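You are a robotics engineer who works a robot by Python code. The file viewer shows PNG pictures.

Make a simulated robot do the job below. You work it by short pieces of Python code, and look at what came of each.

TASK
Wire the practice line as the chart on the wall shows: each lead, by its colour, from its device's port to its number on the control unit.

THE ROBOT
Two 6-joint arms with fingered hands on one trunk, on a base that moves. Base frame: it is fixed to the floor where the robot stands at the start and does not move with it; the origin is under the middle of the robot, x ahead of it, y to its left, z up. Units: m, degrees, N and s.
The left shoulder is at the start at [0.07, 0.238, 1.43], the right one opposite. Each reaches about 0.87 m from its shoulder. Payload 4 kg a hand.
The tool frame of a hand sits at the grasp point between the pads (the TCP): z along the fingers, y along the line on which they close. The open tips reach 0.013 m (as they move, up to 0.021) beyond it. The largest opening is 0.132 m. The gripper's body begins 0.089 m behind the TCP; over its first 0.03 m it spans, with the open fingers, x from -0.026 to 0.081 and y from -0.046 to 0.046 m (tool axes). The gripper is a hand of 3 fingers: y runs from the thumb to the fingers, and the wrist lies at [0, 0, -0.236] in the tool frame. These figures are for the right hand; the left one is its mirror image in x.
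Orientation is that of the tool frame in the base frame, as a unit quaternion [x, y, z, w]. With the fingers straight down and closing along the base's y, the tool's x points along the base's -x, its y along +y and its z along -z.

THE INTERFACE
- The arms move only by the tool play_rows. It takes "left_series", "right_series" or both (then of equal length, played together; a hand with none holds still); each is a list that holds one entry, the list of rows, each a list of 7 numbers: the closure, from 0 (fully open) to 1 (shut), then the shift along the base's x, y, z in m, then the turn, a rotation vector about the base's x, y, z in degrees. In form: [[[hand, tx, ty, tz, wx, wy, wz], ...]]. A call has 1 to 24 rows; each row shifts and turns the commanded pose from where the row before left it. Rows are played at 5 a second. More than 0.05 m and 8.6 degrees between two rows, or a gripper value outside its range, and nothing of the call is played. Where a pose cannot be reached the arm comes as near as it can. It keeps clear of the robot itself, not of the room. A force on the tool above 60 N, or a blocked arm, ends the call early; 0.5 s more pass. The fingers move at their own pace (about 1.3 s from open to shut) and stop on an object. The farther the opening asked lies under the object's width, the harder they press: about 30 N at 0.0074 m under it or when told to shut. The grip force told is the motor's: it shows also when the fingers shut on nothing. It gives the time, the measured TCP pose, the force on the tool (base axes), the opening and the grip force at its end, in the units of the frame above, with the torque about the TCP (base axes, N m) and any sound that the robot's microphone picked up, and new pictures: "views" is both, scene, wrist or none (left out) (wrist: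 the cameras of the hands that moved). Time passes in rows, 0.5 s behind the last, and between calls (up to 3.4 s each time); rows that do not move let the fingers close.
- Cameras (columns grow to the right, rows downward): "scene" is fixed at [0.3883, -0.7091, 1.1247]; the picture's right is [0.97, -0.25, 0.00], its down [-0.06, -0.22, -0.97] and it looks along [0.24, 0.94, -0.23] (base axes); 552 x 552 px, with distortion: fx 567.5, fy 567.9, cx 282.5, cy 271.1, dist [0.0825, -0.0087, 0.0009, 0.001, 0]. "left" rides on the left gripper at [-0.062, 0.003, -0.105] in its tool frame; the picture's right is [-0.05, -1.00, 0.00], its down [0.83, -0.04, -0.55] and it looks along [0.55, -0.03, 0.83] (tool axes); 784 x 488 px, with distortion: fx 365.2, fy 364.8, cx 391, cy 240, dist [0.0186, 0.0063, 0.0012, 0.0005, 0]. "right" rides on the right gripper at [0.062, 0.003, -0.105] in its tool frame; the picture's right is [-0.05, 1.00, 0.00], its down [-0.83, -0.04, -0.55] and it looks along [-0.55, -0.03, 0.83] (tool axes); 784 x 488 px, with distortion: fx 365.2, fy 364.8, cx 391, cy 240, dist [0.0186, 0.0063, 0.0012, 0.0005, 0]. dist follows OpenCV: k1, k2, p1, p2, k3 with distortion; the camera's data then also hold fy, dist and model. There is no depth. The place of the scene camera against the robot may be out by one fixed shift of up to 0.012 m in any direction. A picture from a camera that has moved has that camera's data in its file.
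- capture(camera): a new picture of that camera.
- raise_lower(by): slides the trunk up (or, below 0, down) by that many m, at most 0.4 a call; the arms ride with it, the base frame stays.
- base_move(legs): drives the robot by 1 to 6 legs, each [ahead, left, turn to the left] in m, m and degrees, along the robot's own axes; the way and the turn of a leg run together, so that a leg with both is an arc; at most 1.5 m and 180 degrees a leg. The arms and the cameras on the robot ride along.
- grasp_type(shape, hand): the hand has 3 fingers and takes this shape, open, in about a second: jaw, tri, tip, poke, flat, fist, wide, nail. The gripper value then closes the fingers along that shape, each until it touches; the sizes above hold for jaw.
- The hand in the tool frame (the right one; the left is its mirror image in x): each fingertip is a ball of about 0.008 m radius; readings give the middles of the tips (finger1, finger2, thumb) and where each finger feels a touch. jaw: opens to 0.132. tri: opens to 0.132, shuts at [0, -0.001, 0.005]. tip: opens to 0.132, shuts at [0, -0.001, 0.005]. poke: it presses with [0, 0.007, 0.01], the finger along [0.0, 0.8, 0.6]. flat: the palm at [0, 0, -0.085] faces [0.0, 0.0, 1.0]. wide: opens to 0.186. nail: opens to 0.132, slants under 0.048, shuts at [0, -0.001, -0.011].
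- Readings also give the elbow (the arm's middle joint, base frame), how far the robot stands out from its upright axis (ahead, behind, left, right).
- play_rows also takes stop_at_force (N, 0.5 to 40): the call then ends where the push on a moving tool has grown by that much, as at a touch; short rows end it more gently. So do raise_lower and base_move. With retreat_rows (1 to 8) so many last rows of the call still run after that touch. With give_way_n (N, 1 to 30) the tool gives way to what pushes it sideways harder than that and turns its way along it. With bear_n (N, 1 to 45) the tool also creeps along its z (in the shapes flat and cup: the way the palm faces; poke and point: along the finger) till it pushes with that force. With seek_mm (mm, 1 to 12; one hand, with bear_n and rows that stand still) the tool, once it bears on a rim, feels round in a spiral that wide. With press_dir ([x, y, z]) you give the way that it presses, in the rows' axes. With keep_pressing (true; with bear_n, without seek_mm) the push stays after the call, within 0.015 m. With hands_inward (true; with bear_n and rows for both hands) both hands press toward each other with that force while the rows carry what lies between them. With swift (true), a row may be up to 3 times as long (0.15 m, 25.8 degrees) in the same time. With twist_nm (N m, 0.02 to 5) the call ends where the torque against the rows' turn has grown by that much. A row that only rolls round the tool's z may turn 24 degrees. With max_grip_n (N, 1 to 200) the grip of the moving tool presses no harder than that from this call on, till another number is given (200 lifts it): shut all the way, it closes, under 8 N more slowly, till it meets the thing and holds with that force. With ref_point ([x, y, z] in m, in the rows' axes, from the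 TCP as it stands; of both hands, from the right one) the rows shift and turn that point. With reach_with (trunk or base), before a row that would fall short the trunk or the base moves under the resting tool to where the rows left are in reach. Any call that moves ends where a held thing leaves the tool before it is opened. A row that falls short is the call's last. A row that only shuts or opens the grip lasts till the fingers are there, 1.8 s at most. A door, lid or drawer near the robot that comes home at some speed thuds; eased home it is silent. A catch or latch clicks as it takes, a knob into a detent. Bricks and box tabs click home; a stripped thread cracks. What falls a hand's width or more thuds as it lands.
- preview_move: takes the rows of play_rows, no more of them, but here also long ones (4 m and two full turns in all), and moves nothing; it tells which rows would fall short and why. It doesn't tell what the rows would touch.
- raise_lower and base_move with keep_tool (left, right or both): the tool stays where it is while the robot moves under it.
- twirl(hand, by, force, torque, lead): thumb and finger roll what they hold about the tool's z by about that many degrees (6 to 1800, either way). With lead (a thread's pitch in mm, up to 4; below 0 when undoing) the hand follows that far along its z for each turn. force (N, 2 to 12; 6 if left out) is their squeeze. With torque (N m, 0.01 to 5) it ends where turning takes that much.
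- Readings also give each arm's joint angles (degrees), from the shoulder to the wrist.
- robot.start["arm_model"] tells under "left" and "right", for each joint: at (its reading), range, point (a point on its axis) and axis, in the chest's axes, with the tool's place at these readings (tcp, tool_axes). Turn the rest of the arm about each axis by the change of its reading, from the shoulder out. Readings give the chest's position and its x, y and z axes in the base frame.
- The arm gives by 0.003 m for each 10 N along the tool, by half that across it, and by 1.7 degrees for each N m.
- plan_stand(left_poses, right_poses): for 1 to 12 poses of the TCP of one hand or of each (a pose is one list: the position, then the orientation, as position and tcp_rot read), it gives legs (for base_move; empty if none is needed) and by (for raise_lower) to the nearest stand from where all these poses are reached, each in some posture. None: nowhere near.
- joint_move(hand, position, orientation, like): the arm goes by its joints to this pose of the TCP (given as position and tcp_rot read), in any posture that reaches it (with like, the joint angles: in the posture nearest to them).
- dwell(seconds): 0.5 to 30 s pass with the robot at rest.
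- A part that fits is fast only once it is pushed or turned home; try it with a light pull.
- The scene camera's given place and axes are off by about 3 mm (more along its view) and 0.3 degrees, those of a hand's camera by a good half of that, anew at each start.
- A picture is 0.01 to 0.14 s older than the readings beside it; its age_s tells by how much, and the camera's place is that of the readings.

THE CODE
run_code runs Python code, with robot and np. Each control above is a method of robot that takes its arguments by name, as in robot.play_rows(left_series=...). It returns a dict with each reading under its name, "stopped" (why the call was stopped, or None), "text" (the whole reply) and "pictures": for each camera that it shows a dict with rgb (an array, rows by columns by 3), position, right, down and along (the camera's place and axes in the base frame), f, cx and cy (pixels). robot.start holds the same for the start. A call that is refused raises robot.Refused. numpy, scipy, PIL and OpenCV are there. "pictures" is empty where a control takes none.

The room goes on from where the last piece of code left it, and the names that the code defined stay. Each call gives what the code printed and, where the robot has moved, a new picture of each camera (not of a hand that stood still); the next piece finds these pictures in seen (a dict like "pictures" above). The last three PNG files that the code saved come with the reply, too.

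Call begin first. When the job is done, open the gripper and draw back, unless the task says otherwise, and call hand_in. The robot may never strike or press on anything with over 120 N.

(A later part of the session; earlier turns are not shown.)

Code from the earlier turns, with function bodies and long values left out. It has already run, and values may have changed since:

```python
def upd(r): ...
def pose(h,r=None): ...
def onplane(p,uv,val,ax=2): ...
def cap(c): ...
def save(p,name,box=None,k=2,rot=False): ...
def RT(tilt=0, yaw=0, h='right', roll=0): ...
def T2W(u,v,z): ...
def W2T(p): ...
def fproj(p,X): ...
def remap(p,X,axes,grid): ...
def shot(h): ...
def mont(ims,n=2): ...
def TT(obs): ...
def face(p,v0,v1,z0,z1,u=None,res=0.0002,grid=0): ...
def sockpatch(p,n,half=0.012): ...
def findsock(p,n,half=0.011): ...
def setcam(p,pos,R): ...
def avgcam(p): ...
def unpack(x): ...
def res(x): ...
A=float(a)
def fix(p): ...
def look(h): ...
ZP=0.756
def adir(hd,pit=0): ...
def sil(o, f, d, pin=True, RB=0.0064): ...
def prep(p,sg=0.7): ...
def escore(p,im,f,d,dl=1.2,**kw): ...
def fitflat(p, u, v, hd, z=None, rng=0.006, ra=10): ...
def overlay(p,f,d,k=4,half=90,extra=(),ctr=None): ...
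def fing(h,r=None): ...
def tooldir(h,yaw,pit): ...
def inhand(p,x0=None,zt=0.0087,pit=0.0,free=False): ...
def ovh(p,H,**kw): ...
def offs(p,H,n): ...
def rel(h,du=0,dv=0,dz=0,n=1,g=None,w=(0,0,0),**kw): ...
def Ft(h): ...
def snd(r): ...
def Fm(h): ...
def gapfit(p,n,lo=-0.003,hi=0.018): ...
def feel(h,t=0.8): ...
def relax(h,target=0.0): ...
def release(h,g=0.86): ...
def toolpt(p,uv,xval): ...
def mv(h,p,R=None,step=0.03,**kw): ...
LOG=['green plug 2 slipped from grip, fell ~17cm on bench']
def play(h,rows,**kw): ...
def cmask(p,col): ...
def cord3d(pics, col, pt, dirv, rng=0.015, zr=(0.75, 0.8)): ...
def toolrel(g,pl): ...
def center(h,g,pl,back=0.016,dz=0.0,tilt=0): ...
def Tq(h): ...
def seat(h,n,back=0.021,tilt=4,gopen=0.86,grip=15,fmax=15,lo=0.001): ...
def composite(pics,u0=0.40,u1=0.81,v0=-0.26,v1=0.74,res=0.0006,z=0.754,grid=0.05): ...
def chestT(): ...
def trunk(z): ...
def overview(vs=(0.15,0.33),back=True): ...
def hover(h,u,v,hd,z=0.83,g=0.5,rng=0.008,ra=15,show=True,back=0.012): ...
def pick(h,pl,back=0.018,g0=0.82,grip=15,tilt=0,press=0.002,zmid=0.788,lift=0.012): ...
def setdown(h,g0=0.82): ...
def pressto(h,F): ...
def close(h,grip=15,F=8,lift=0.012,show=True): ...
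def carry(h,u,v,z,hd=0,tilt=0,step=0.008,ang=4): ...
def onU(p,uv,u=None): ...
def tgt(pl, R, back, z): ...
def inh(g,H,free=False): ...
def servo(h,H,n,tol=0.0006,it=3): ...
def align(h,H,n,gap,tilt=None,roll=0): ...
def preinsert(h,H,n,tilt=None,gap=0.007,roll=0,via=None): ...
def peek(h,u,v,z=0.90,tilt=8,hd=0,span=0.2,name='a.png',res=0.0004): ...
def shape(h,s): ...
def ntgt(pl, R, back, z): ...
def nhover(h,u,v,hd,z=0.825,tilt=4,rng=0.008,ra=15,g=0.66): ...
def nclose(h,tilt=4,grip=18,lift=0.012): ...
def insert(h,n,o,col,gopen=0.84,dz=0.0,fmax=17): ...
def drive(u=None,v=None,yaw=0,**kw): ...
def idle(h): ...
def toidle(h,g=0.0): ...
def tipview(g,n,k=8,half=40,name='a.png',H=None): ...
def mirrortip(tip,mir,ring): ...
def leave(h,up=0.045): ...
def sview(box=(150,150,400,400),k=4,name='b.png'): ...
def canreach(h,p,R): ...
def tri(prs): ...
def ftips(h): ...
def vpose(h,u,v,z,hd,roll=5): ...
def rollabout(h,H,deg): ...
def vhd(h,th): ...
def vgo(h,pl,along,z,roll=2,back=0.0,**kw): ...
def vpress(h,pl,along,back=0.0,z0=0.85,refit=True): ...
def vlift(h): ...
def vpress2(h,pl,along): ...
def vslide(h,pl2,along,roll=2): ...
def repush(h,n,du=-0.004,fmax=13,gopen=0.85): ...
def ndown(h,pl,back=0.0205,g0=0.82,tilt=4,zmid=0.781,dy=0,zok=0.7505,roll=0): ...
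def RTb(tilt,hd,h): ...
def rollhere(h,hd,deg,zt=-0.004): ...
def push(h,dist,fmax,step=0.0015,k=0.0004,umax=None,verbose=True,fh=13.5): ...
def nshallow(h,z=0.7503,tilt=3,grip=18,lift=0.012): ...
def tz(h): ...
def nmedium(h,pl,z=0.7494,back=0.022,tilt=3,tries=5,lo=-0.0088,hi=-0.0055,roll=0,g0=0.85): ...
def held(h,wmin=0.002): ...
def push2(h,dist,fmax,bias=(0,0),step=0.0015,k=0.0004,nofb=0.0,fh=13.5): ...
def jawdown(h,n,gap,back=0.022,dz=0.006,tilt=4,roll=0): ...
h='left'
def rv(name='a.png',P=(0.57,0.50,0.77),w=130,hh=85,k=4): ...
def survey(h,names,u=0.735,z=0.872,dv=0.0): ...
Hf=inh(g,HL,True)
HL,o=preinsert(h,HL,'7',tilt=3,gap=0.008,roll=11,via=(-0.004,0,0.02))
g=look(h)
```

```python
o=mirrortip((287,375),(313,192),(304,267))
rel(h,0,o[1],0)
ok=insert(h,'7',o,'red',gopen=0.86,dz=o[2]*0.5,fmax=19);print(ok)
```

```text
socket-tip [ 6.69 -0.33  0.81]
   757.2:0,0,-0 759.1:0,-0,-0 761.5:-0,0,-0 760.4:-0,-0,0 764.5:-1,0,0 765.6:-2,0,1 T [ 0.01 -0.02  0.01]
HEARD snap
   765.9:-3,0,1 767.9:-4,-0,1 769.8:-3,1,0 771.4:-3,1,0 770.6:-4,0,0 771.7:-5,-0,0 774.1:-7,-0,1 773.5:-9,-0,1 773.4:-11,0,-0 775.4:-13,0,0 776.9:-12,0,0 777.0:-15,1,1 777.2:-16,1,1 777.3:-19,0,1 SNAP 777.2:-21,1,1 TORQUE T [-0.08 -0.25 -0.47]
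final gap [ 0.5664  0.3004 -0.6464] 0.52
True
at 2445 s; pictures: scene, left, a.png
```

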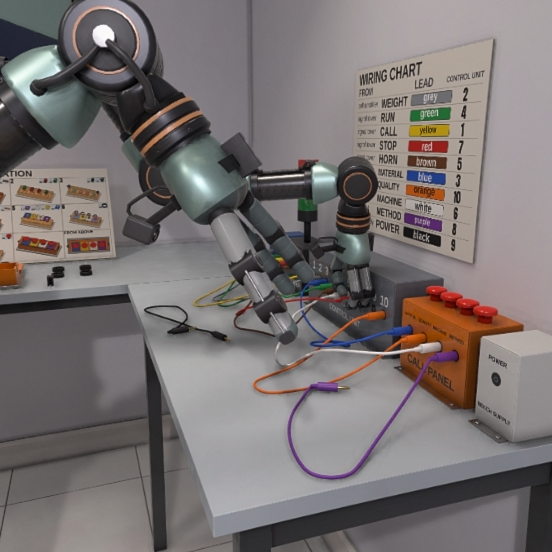

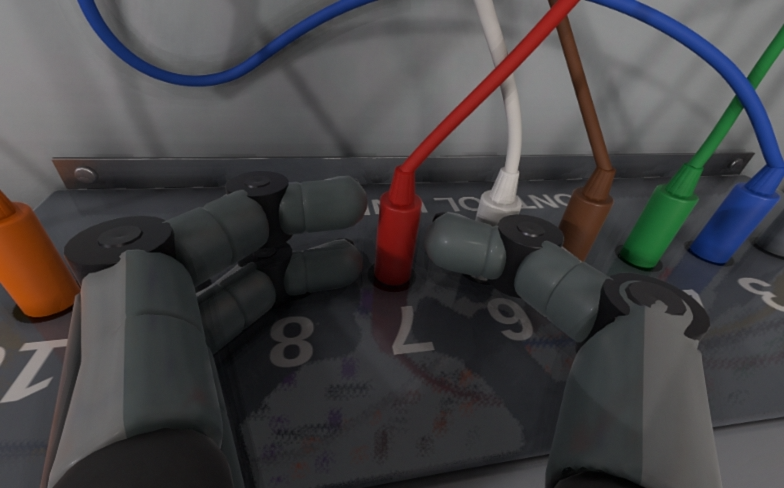

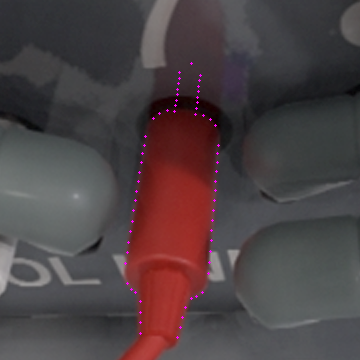

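```python
LOG.append('front knuckle leaned on the control unit face with ~12 N while red snapped into 7')
repush(h,'7',du=-0.0065,fmax=16,gopen=0.86)
```

```text
[0.7704 0.178  0.8138] Fm [-0.6 -1.7  1. ] T [ 0.02 -0.   -0.1 ] gf 12.0 w 0.004 []
   770.5:-4,-2,2 770.5:-4,-1,2 770.6:-5,-0,-0 770.8:-8,-1,0 772.2:-9,-0,0 772.2:-11,0,1 772.6:-15,0,2 772.7:-15,-0,0 772.2:-17,1,0 T [-0.02 -0.05 -0.04]
gap before [-0.9325  0.5008 -0.8296] after [-0.7286  0.5889  0.8188] 0.5 snap False
at 2461 s; pictures: scene, left, a.png
```

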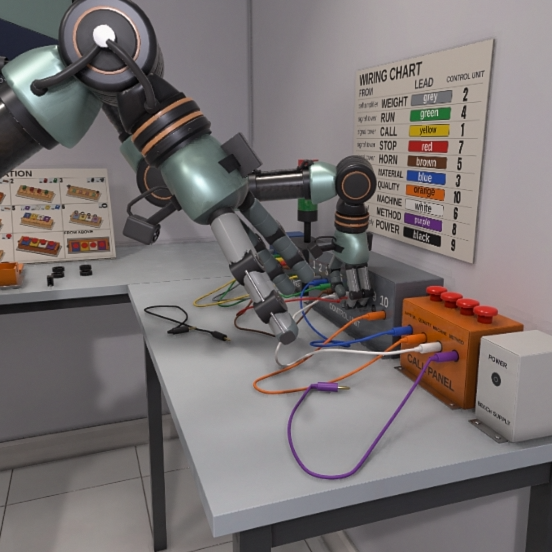

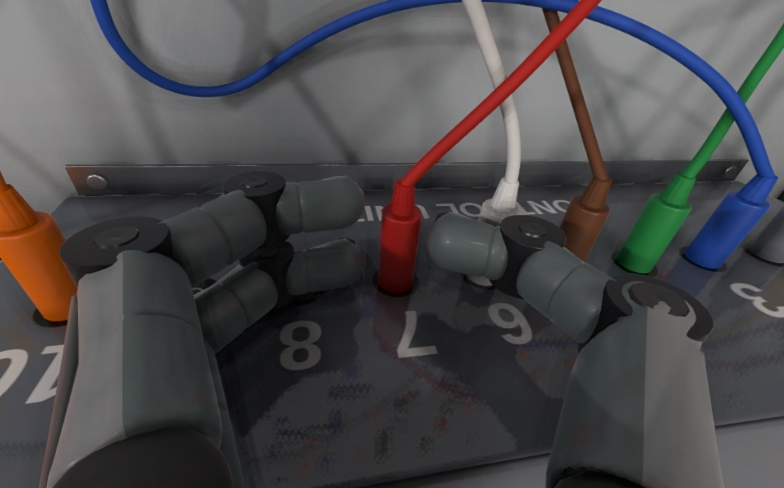

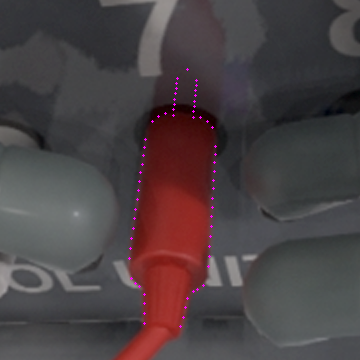

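```python
leave(h);rel(h,du=-0.04,dz=0.03,n=3)
shape(h,'jaw');toidle(h)
drive(u=0.12,v=0.20,yaw=0)
```

```text
base [0.1209 0.2009] -0.1 None
at 2470 s; pictures: scene, right, left
```

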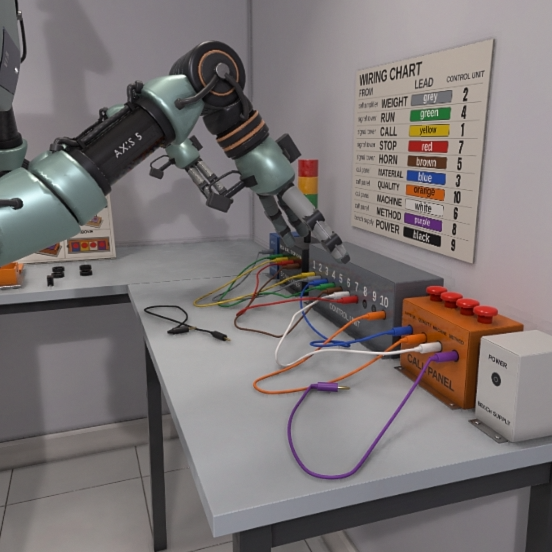

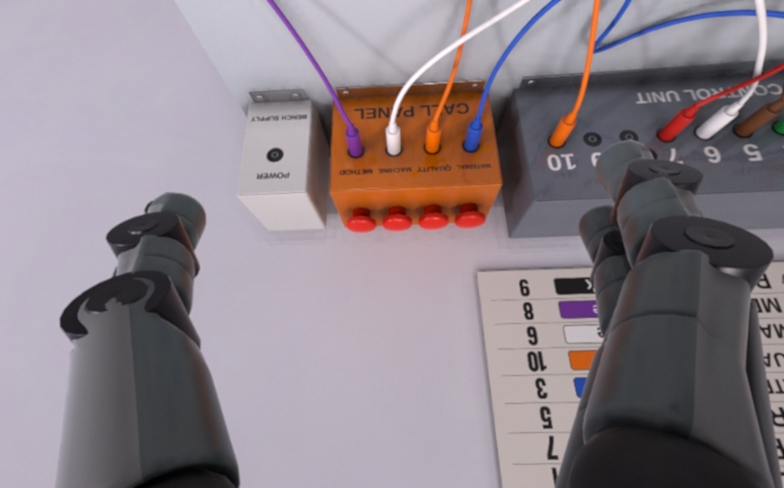

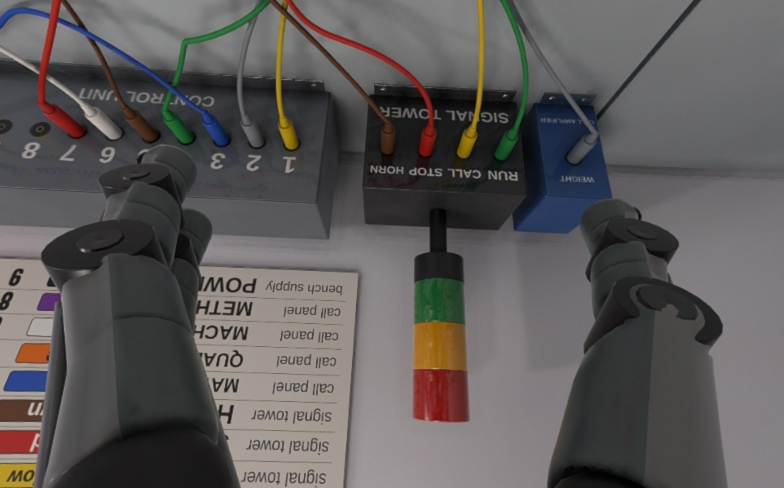

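```python
h='right';drive(u=0.08,v=0.19);trunk(1.36)
mv(h,T2W(0.61,-0.02,0.86),RT(4,A-27,h),g=0.0);upd(robot.dwell(seconds=0.6))
g=look(h);pl=fitflat(g,0.647,-0.032,-27);print(pl)
for q in [(pl[0],pl[1],pl[2]),(0.58,-0.055,-20),(0.515,-0.045,-10)]:
    p,R=vpose(h,q[0],q[1],0.763,vhd(h,q[2]),roll=2);print(W2T(p),vhd(h,q[2]),canreach(h,p,R)[0])
```

```text
base [0.0778 0.1917] -0.1 None
(np.float64(0.6448801388862512), np.float64(-0.03130115370822408), np.float64(-27.30354022569633), np.float64(0.44840263254435003))
[0.5796 0.0022 0.7707] -117.30354022569634 True
[ 0.511  -0.0301  0.7707] -110 True
[ 0.4427 -0.0325  0.7707] -100 True
at 2475 s; pictures: scene, right, left
```

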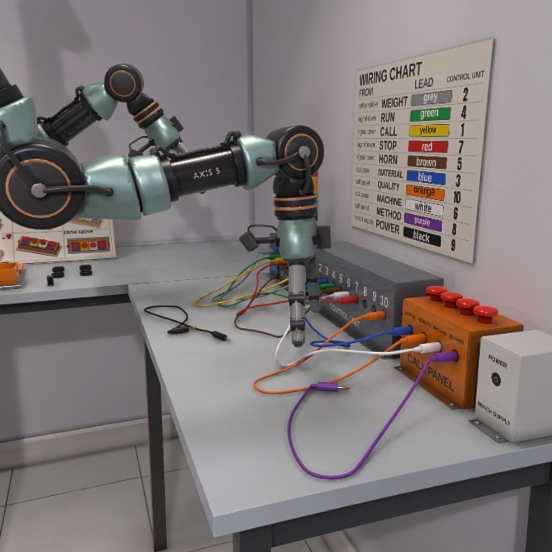

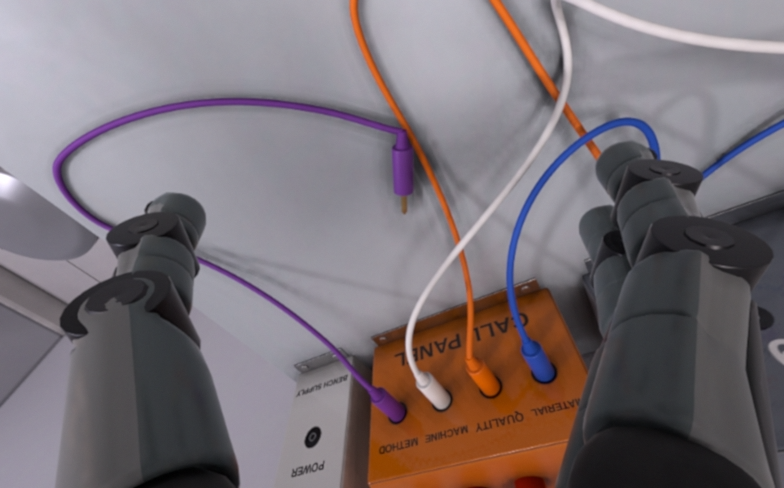

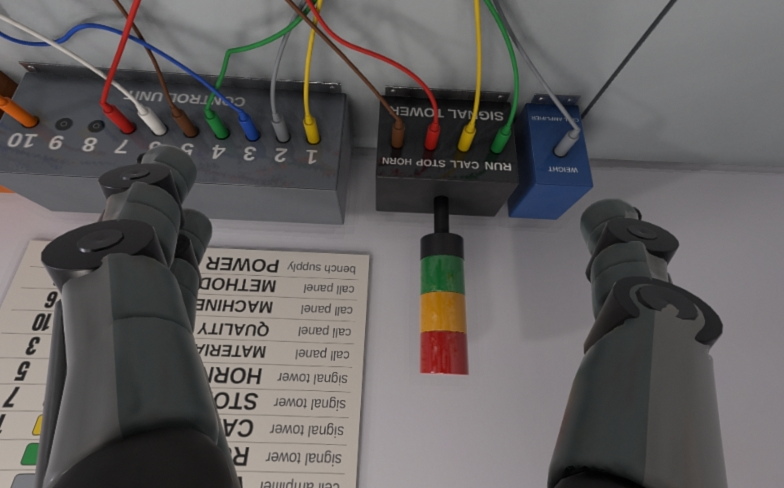

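```python
vpress(h,pl,0.002)
save(look(h),'a.png',k=1.2,rot=True);sview(box=(230,300,430,450),k=4)
```

```text
Traceback (most recent call last):
  File "code240", line 1, in <module>
    vpress(h,pl,0.002)
    ~~~~~~^^^^^^^^^^^^
  File "code135", line 7, in vpress
    vgo(h,pl,along,z0,roll=-6,back=back)
    ~~~^^^^^^^^^^^^^^^^^^^^^^^^^^^^^^^^^
  File "code135", line 4, in vgo
    p,R=vpose(h,q[0],q[1],z,vhd(h,pl[2]),roll=roll);return mv(h,p,R,**kw)
                                                           ~~^^^^^^^^^^^^
  File "code35", line 6, in mv
    if not t.startswith('every row'): raise RuntimeError(t[:500])
                                      ^^^^^^^^^^^^^^^^^^^^^^^^^^^
RuntimeError: right hand would fall short: row 8 (row 8: the arm would meet the robot's body; short by 0.001 m and 4.0 degrees; the last pose is in reach with the trunk moved by 0.05 m; with reach_with the robot looks for a place from which the rows are in reach)
right fingertips at the last pose, as now bent (base frame): [[0.651, 0.043, 0.852], [0.642, 0.02, 0.852], [0.509, 0.087, 0.837]]
at 2476 s; pictures: scene
```

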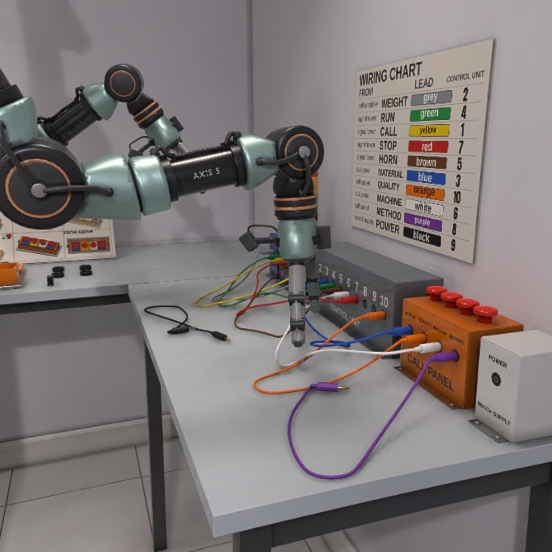

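```python
drive(u=0.08,v=0.25);trunk(1.39)
vpress(h,pl,0.002)
save(look(h),'a.png',k=1.2,rot=True);sview(box=(230,300,430,450),k=4)
```

```text
base [0.0801 0.2491] -0.2 None
touch stop stopped in row 10 
[0.5815 0.0026 0.7696] Fm [ 0.1 -0.3  1.1] T [-0.04 -0.02 -0.01] gf 0.1 w 0.1313 []
press [ 0.3 -0.3  1.6] tip z 0.7623 [[0.006, 0.0742, 0.009], [-0.006, 0.0741, 0.0097], None]
at 2490 s; pictures: scene, right, left, a.png, b.png
```

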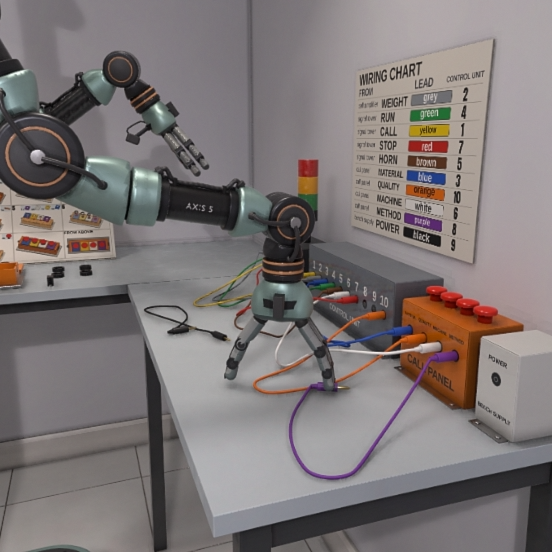

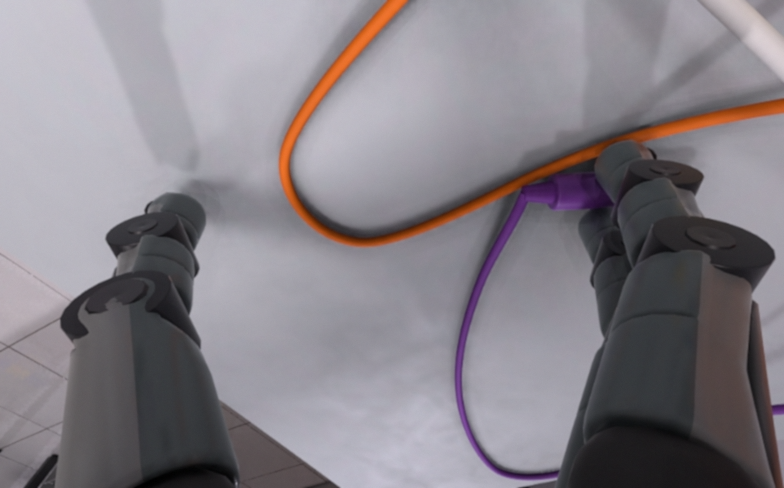

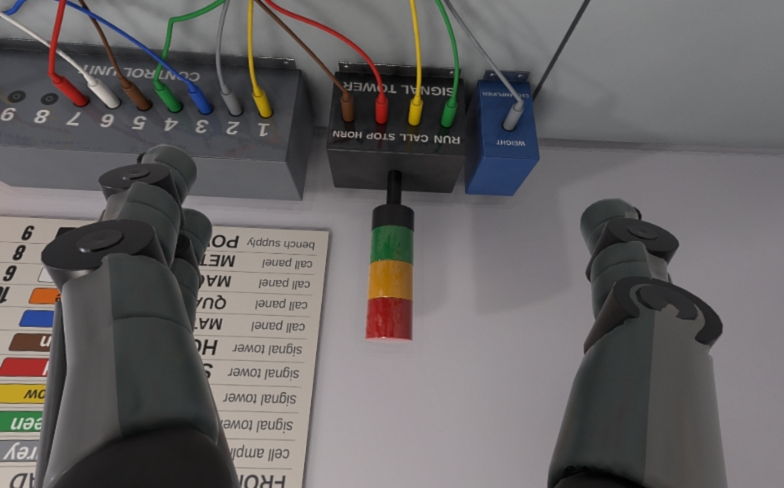

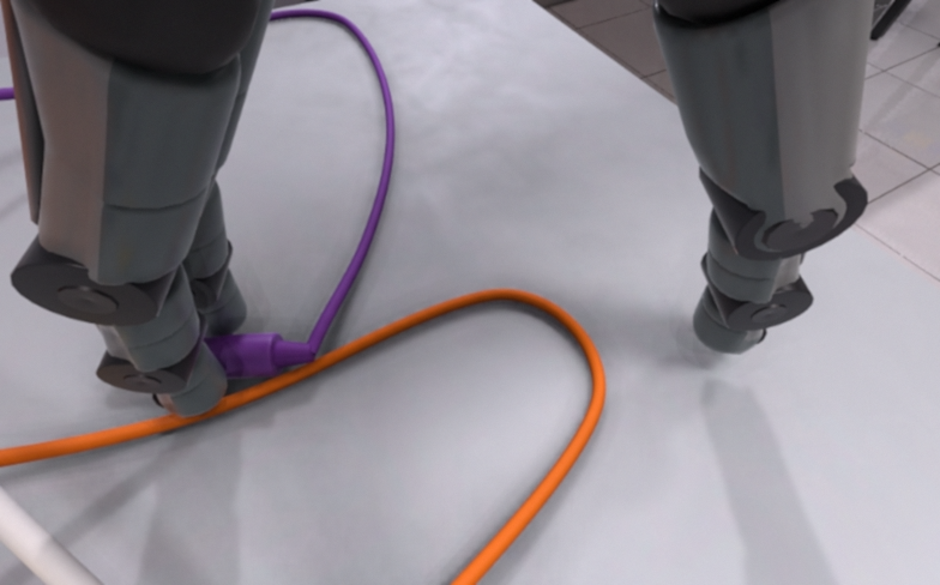

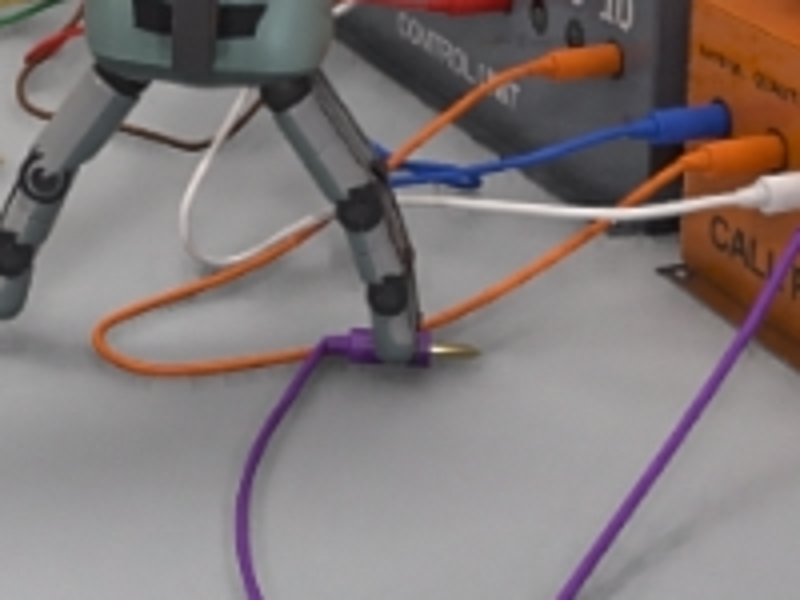

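```python
vslide(h,(0.635,-0.05,-24),0.002)
vslide(h,(0.58,-0.065,-12),0.002)
vslide(h,(0.525,-0.06,0),0.002)
sview(box=(200,300,430,500),k=4,name='a.png')
vlift(h);upd(robot.dwell(seconds=1.0))
sview(box=(200,300,430,500),k=4)
```

```text
[0.1 1.4 2.6] [[0.006, 0.0739, 0.0079], [-0.0044, 0.074, 0.0079], None]
[-0.   0.1  0.4] [[0.0052, 0.0732, 0.0085], [-0.0055, 0.0737, 0.0077], None]
[ 0.5 -0.8  2.2] [[0.0047, 0.074, 0.0078], [-0.0062, 0.0738, 0.0079], None]
at 2505 s; pictures: scene, right, a.png, b.png
```

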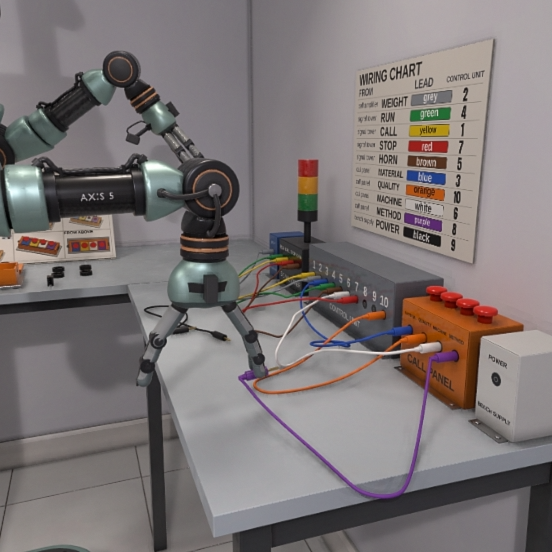

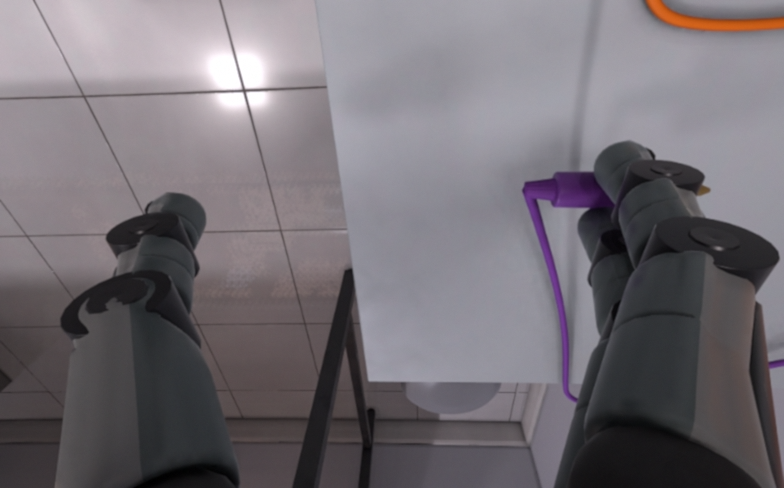

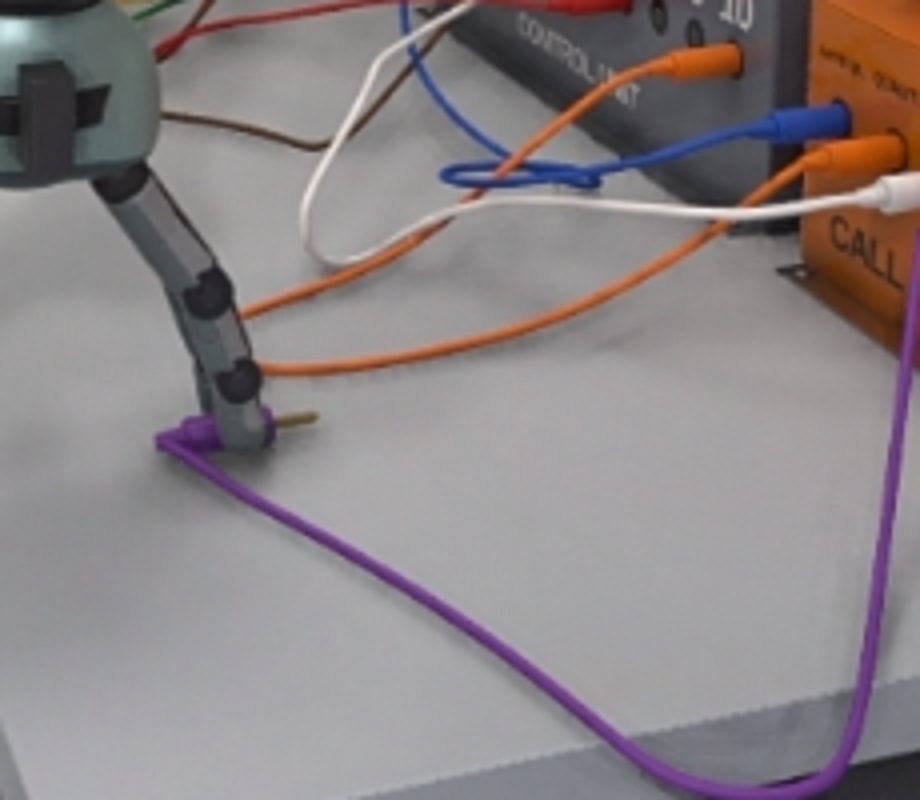

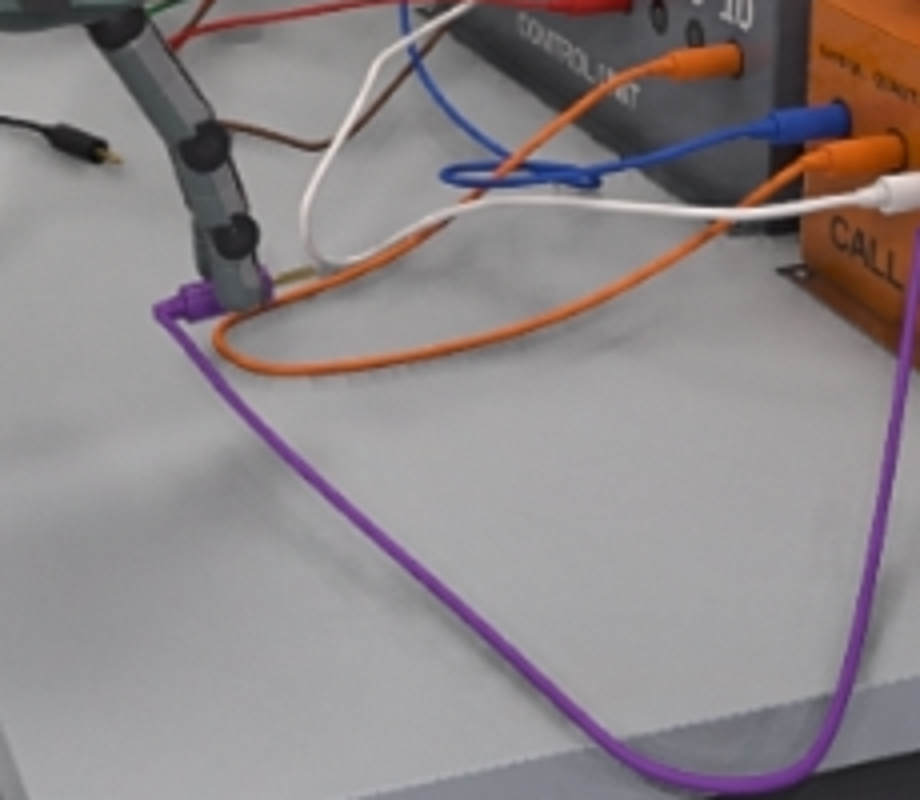

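```python
vgo(h,(0.525,-0.06,0),0.002,0.772,step=0.006,stop_at_force=2)
vgo(h,(0.503,-0.05,0),0.002,0.770,step=0.005,stop_at_force=2)
vgo(h,(0.500,-0.02,0),0.002,0.768,step=0.005,stop_at_force=2)
rel(h,dz=-0.008,n=6,stop_at_force=1.2);feel(h,0.5);fing(h)
sview(box=(200,300,430,500),k=4)
```

```text
[ 0.4278 -0.0206  0.7674] Fm [ 0.1 -0.2  0.1] T [0.   0.01 0.01] gf 0.0 w 0.1315 []
  w 0.1315 gf 0.0 tips [[0.0119, 0.0736, 0.0048], [-0.0117, 0.0738, 0.0058], [-0.0009, -0.0758, 0.0038]] touch None
at 2513 s; pictures: scene, right, b.png
```

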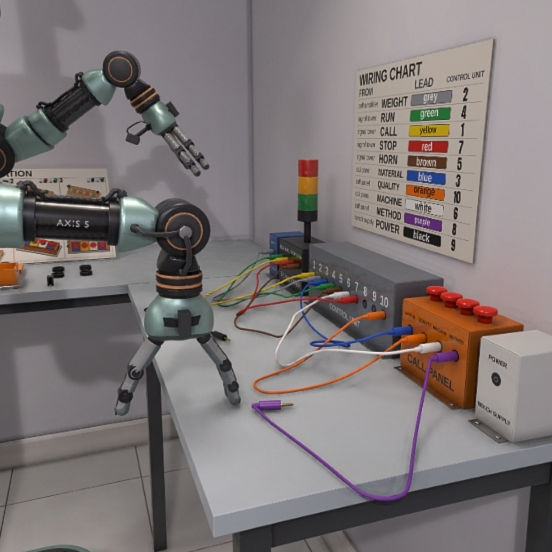

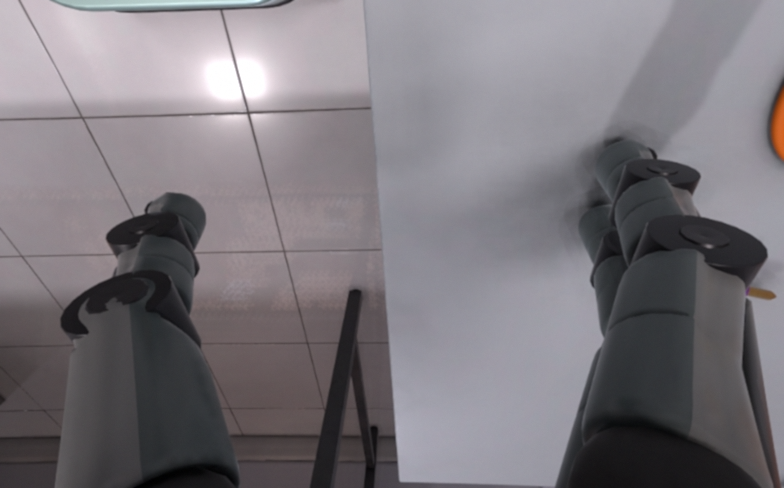

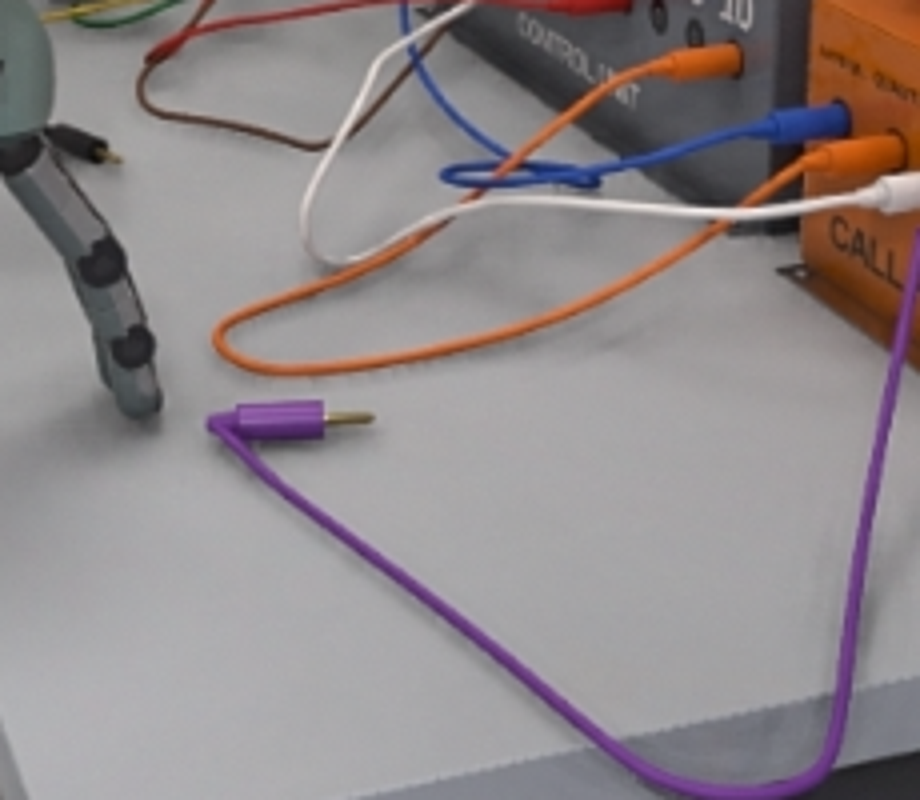

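```python
LOG.append('purple plug wedged between two fingertips while being slid, fell back <=5 cm onto the bench')
vlift(h);rel(h,dz=0.04,n=2)
sc=cap('scene');a_=W2T(onplane(sc,(259.5,405.5),ZP));b_=W2T(onplane(sc,(281,405),ZP));print(a_,b_)
c_=(a_+b_)/2;hd=np.degrees(np.arctan2(*(b_-a_)[1::-1]));print(c_,hd)
drive(u=0.08,v=0.21)
g,pl=nhover(h,c_[0],c_[1],hd,tilt=3,rng=0.012)
```

```text
[ 0.5363 -0.0393  0.756 ] [ 0.5652 -0.0481  0.756 ]
[ 0.5508 -0.0437  0.756 ] -16.98739588351555
base [0.0808 0.2099] -0.0 None
plug [  0.5463  -0.0589 -14.8775   0.4238]
at 2522 s; pictures: scene, right, left, a.png
```

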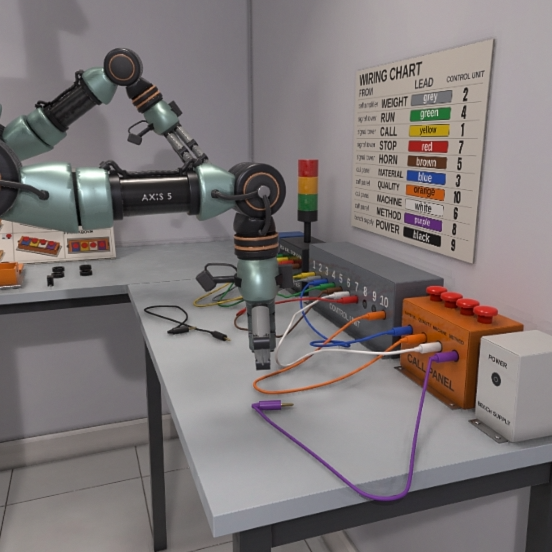

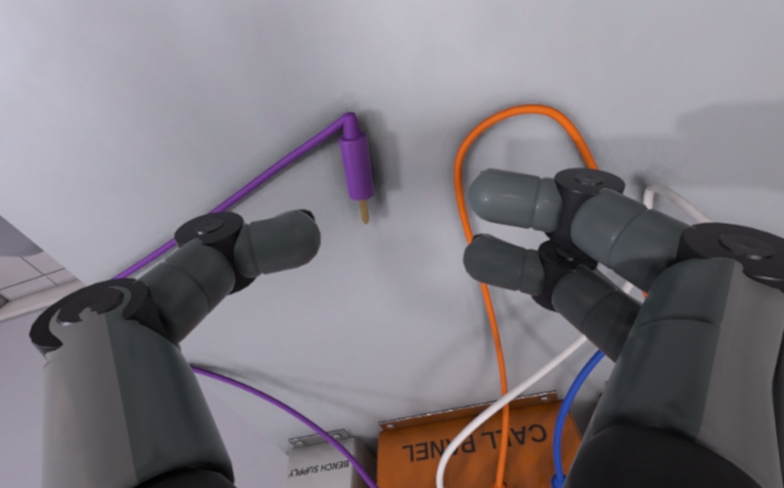

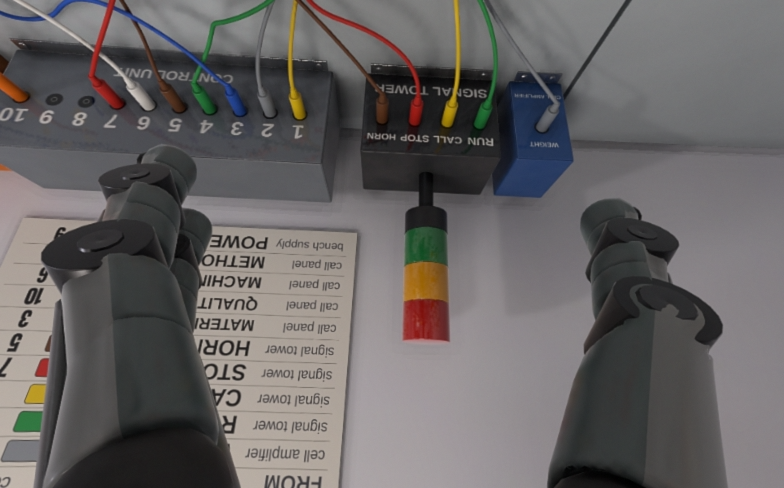

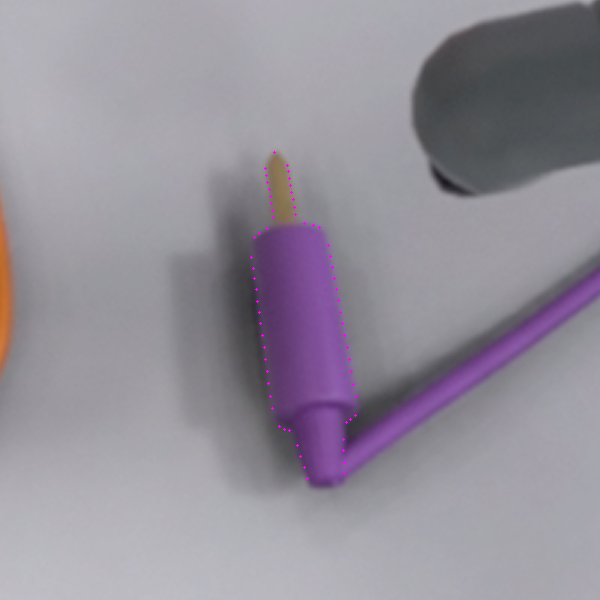

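```python
pl=ndown(h,pl,back=0.0195,tilt=3,g0=0.84)
save(look(h),'b.png',box=(230,130,570,380),k=3,rot=True);fing(h)
```

```text
mid front 18.4 lat@tcp 1.4 z 17.4 yaw -0.5 0.42
touch stop stopped in row 13 
down z 0.7479 front 22.1 lat@tcp -0.9 z -7.0 yaw -0.3 [-0.1  0.1  0.6] [ 0.    0.01 -0.04] 0.39
  w 0.021 gf 0.1 tips [[0.0125, 0.0196, -0.0118], [-0.012, 0.018, -0.0106], [0.0, -0.0203, -0.0119]] touch [[0.0161, 0.0142, -0.0029], None, None]
at 2532 s; pictures: scene, right, b.png
```

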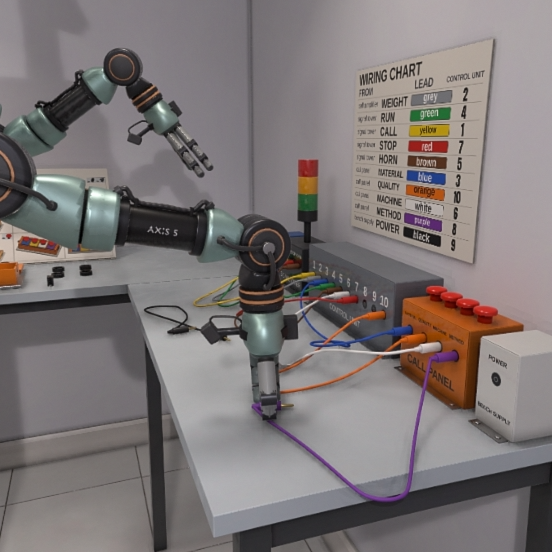

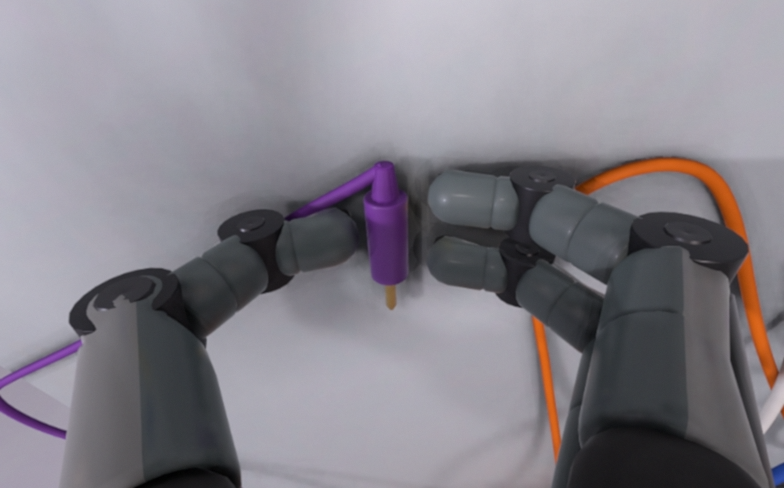

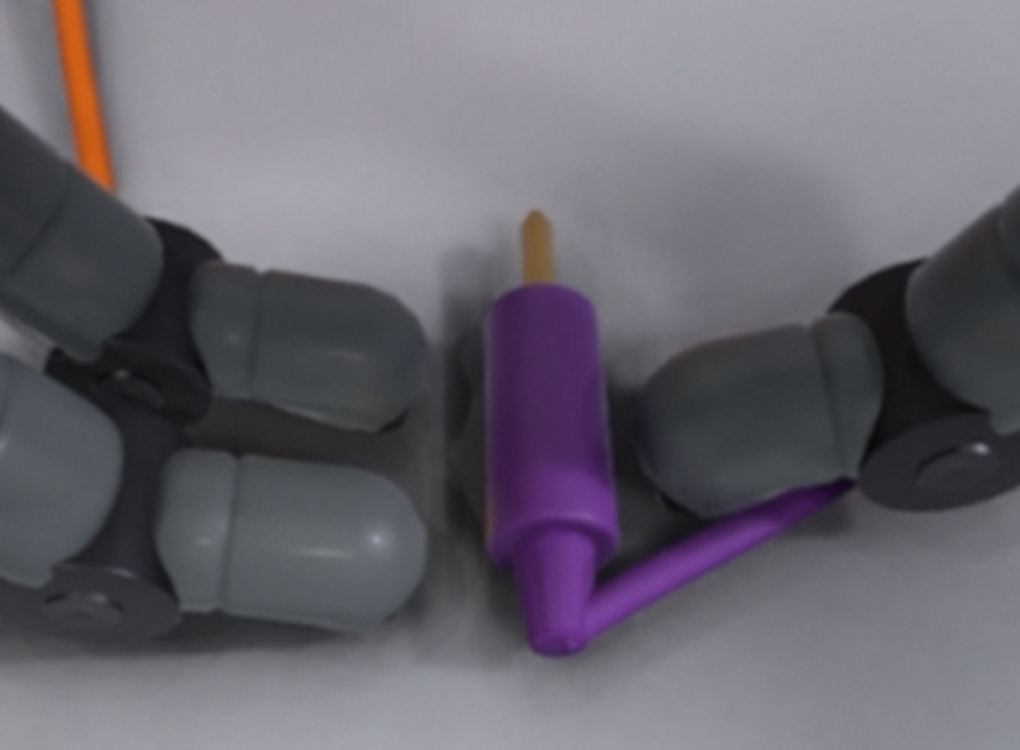

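```python
g=look(h);pl=fitflat(g,*pl[:3],rng=0.003,ra=5);print(toolrel(g,pl))
d=adir(pl[2]);e=W2T(-0.001*d);rel(h,e[0],e[1],0,n=1)
HR=nclose(h,3);print(tz(h))
```

```text
front 17.9 lat@tcp -1.0 z -7.1 yaw -0.8
press 4.1 [0.6 0.3 2.5] zt -0.01 gf 17.9
  w 0.0076 gf 17.9 tips [[0.0112, 0.0116, -0.0125], [-0.012, 0.0105, -0.0112], [-0.0001, -0.0127, -0.0133]] touch [[0.0122, 0.007, -0.0093], [-0.0108, 0.0047, -0.0095], [-0.0001, -0.0078, -0.0101]]
inhand [17.0544 -1.4394 -5.1042] 0.38 free [19.6253 -1.737  -4.3875 -4.8216  0.3458] 0.38
-0.009633333333333332
at 2539 s; pictures: scene, right, a.png
```

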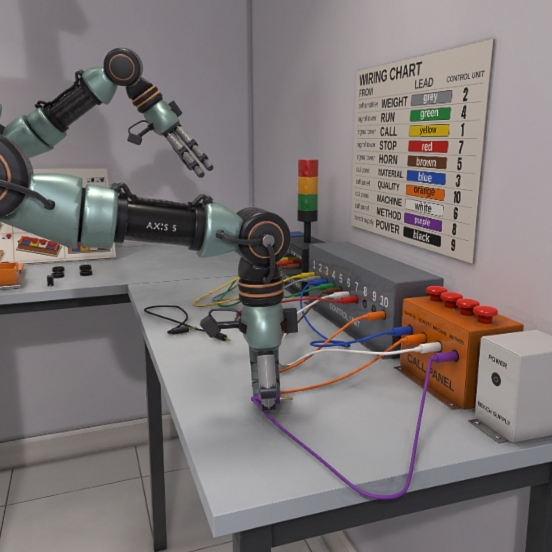

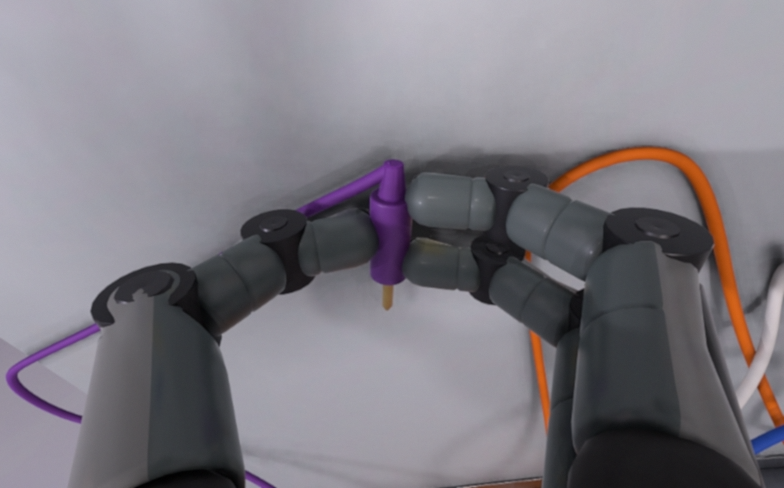

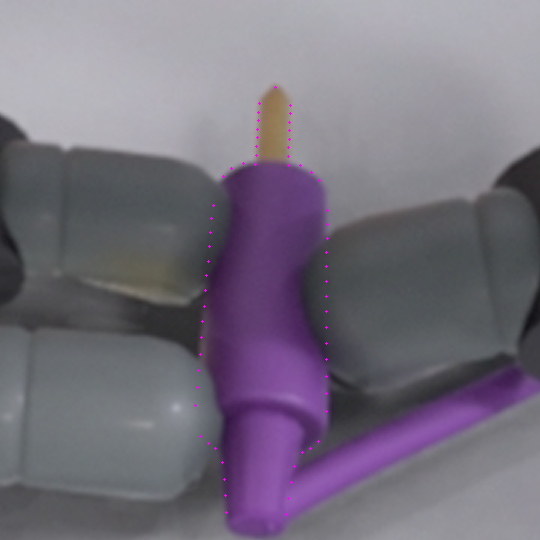

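```python
carry(h,0.54,-0.055,0.86,-8,4)
carry(h,0.56,-0.05,0.99,0,20)
drive(u=0.15,v=0.385,stop_at_force=15);held(h);print(W2T(pose(h)[0]),Ft(h))
r=upd(robot.raise_lower(by=-0.07,stop_at_force=5));held(h);print(chestT())
carry(h,0.712,0.143,0.865,0,4)
g=look(h);HR=inh(g,HR);Hf=inh(g,HR,True);print(HR['x'],HR['sc'],Hf['x'],Hf['sc']);fing(h)
sview(box=(150,200,552,500),k=2.5)
```

```text
carry [-0.4 -0.2 -1. ] 0.0076;  carry [ 2.1 -0.3 -0.3] 0.0075;base [0.1539 0.3827] -0.0 None
[0.629  0.1255 0.9883] [-0.3  0.2 -0.4]
[0.1531 0.3834 1.3199]
  carry [-0.7 -0.4 -0.2] 0.0075;[16.91   -1.3434 -4.3615] 0.3796925222979182 [17.5884 -1.3998 -4.3849 -7.7861 -1.9078] 0.38072231649297517
  w 0.0075 gf 17.6 tips [[0.0112, 0.0116, -0.0125], [-0.012, 0.0105, -0.0112], [-0.0001, -0.0127, -0.0133]] touch [[0.0115, 0.0071, -0.0099], [-0.01, 0.0037, -0.0097], [-0.0001, -0.0071, -0.01]]
at 2558 s; pictures: scene, right, left, b.png
```

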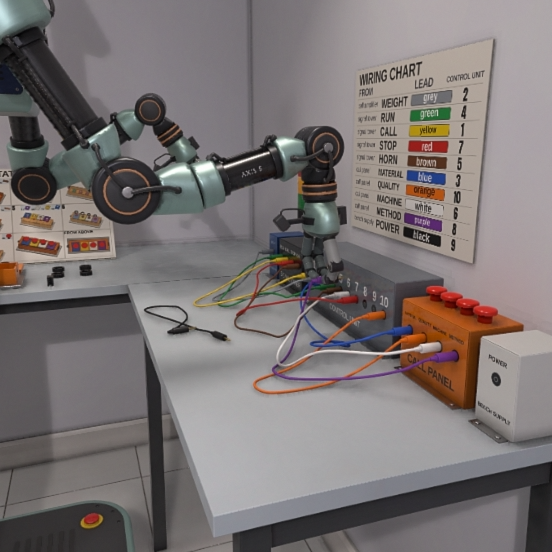

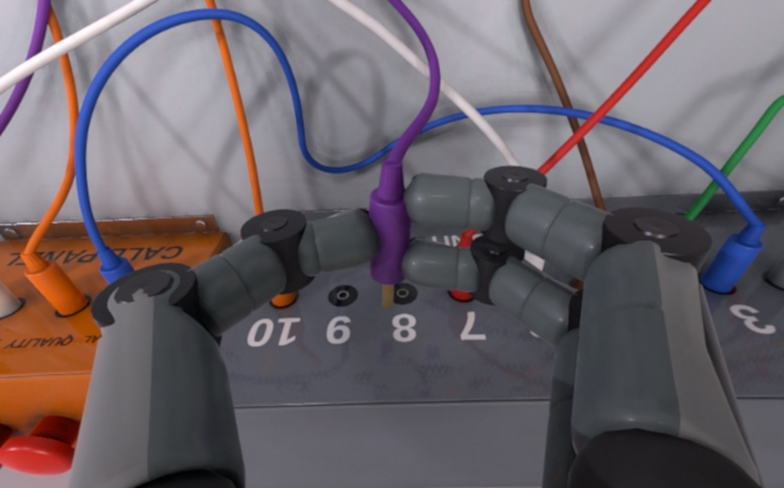

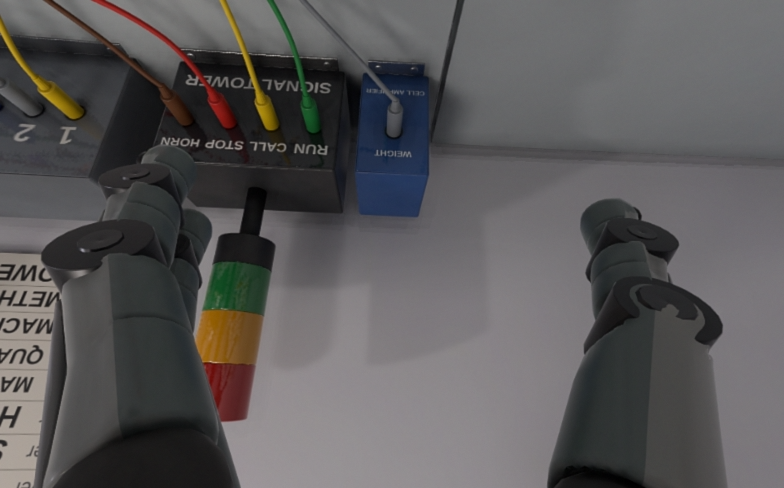

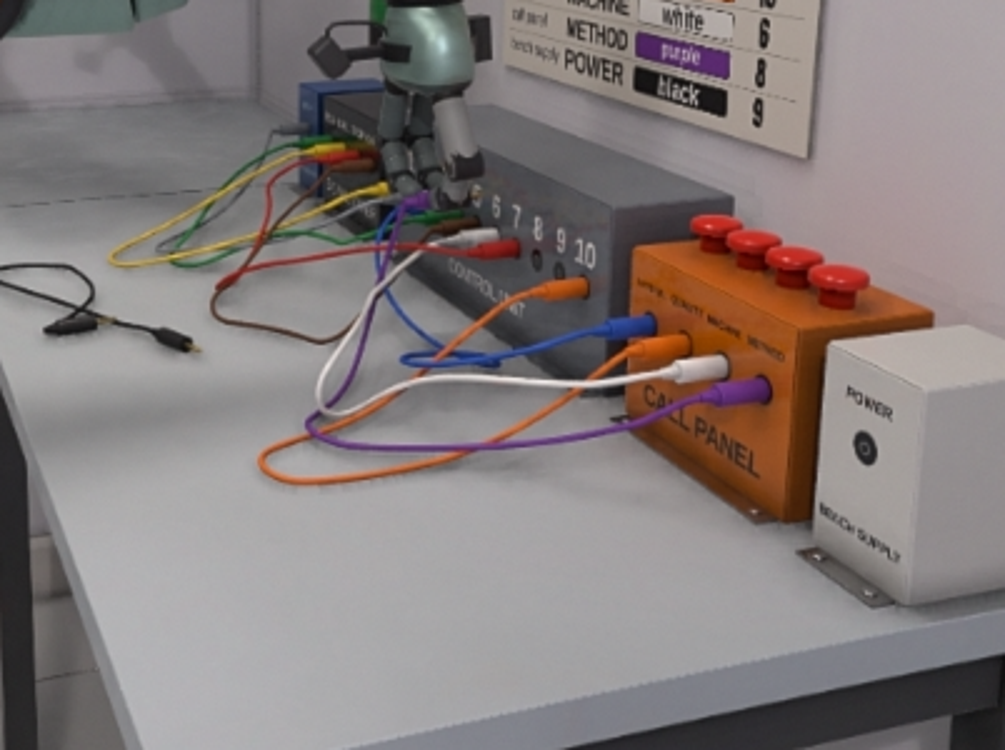

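```python
HR['zt']=-0.0082;HR['pit']=-2.5
HR,o=preinsert(h,HR,'8',tilt=3,gap=0.008,roll=11,via=(-0.004,0,0.02))
g=look(h);tipview(g,'8',H=HR,name='b.png');print(Fm(h),Tq(h))
```

```text
socket-tip mm (u,v,z) [ 9.53  0.27 -1.45] ring [ 0.7  -0.22  0.9 ] yaw 0.3 pitch 0.8
socket-tip mm (u,v,z) [10.02 -0.15  0.17] ring [ 1.09 -1.61  0.9 ] yaw 0.4 pitch 0.8
[17.0397 -1.3518 -4.1463] 0.35 free [18.1401 -1.4674 -4.1354 -6.4024 -1.4266] 0.35 [-0.8  0.3  0.7]
  w 0.0074 gf 18.2 tips [[0.0118, 0.0108, -0.0114], [-0.0119, 0.0087, -0.0114], [-0.0001, -0.0127, -0.0133]] touch [[0.0115, 0.0061, -0.0103], [-0.0107, 0.0043, -0.0099], [-0.0004, -0.0065, -0.01]]
[-0.8  0.3  0.7] [ 0.04 -0.01  0.04]
at 2562 s; pictures: scene, right, a.png, b.png
```

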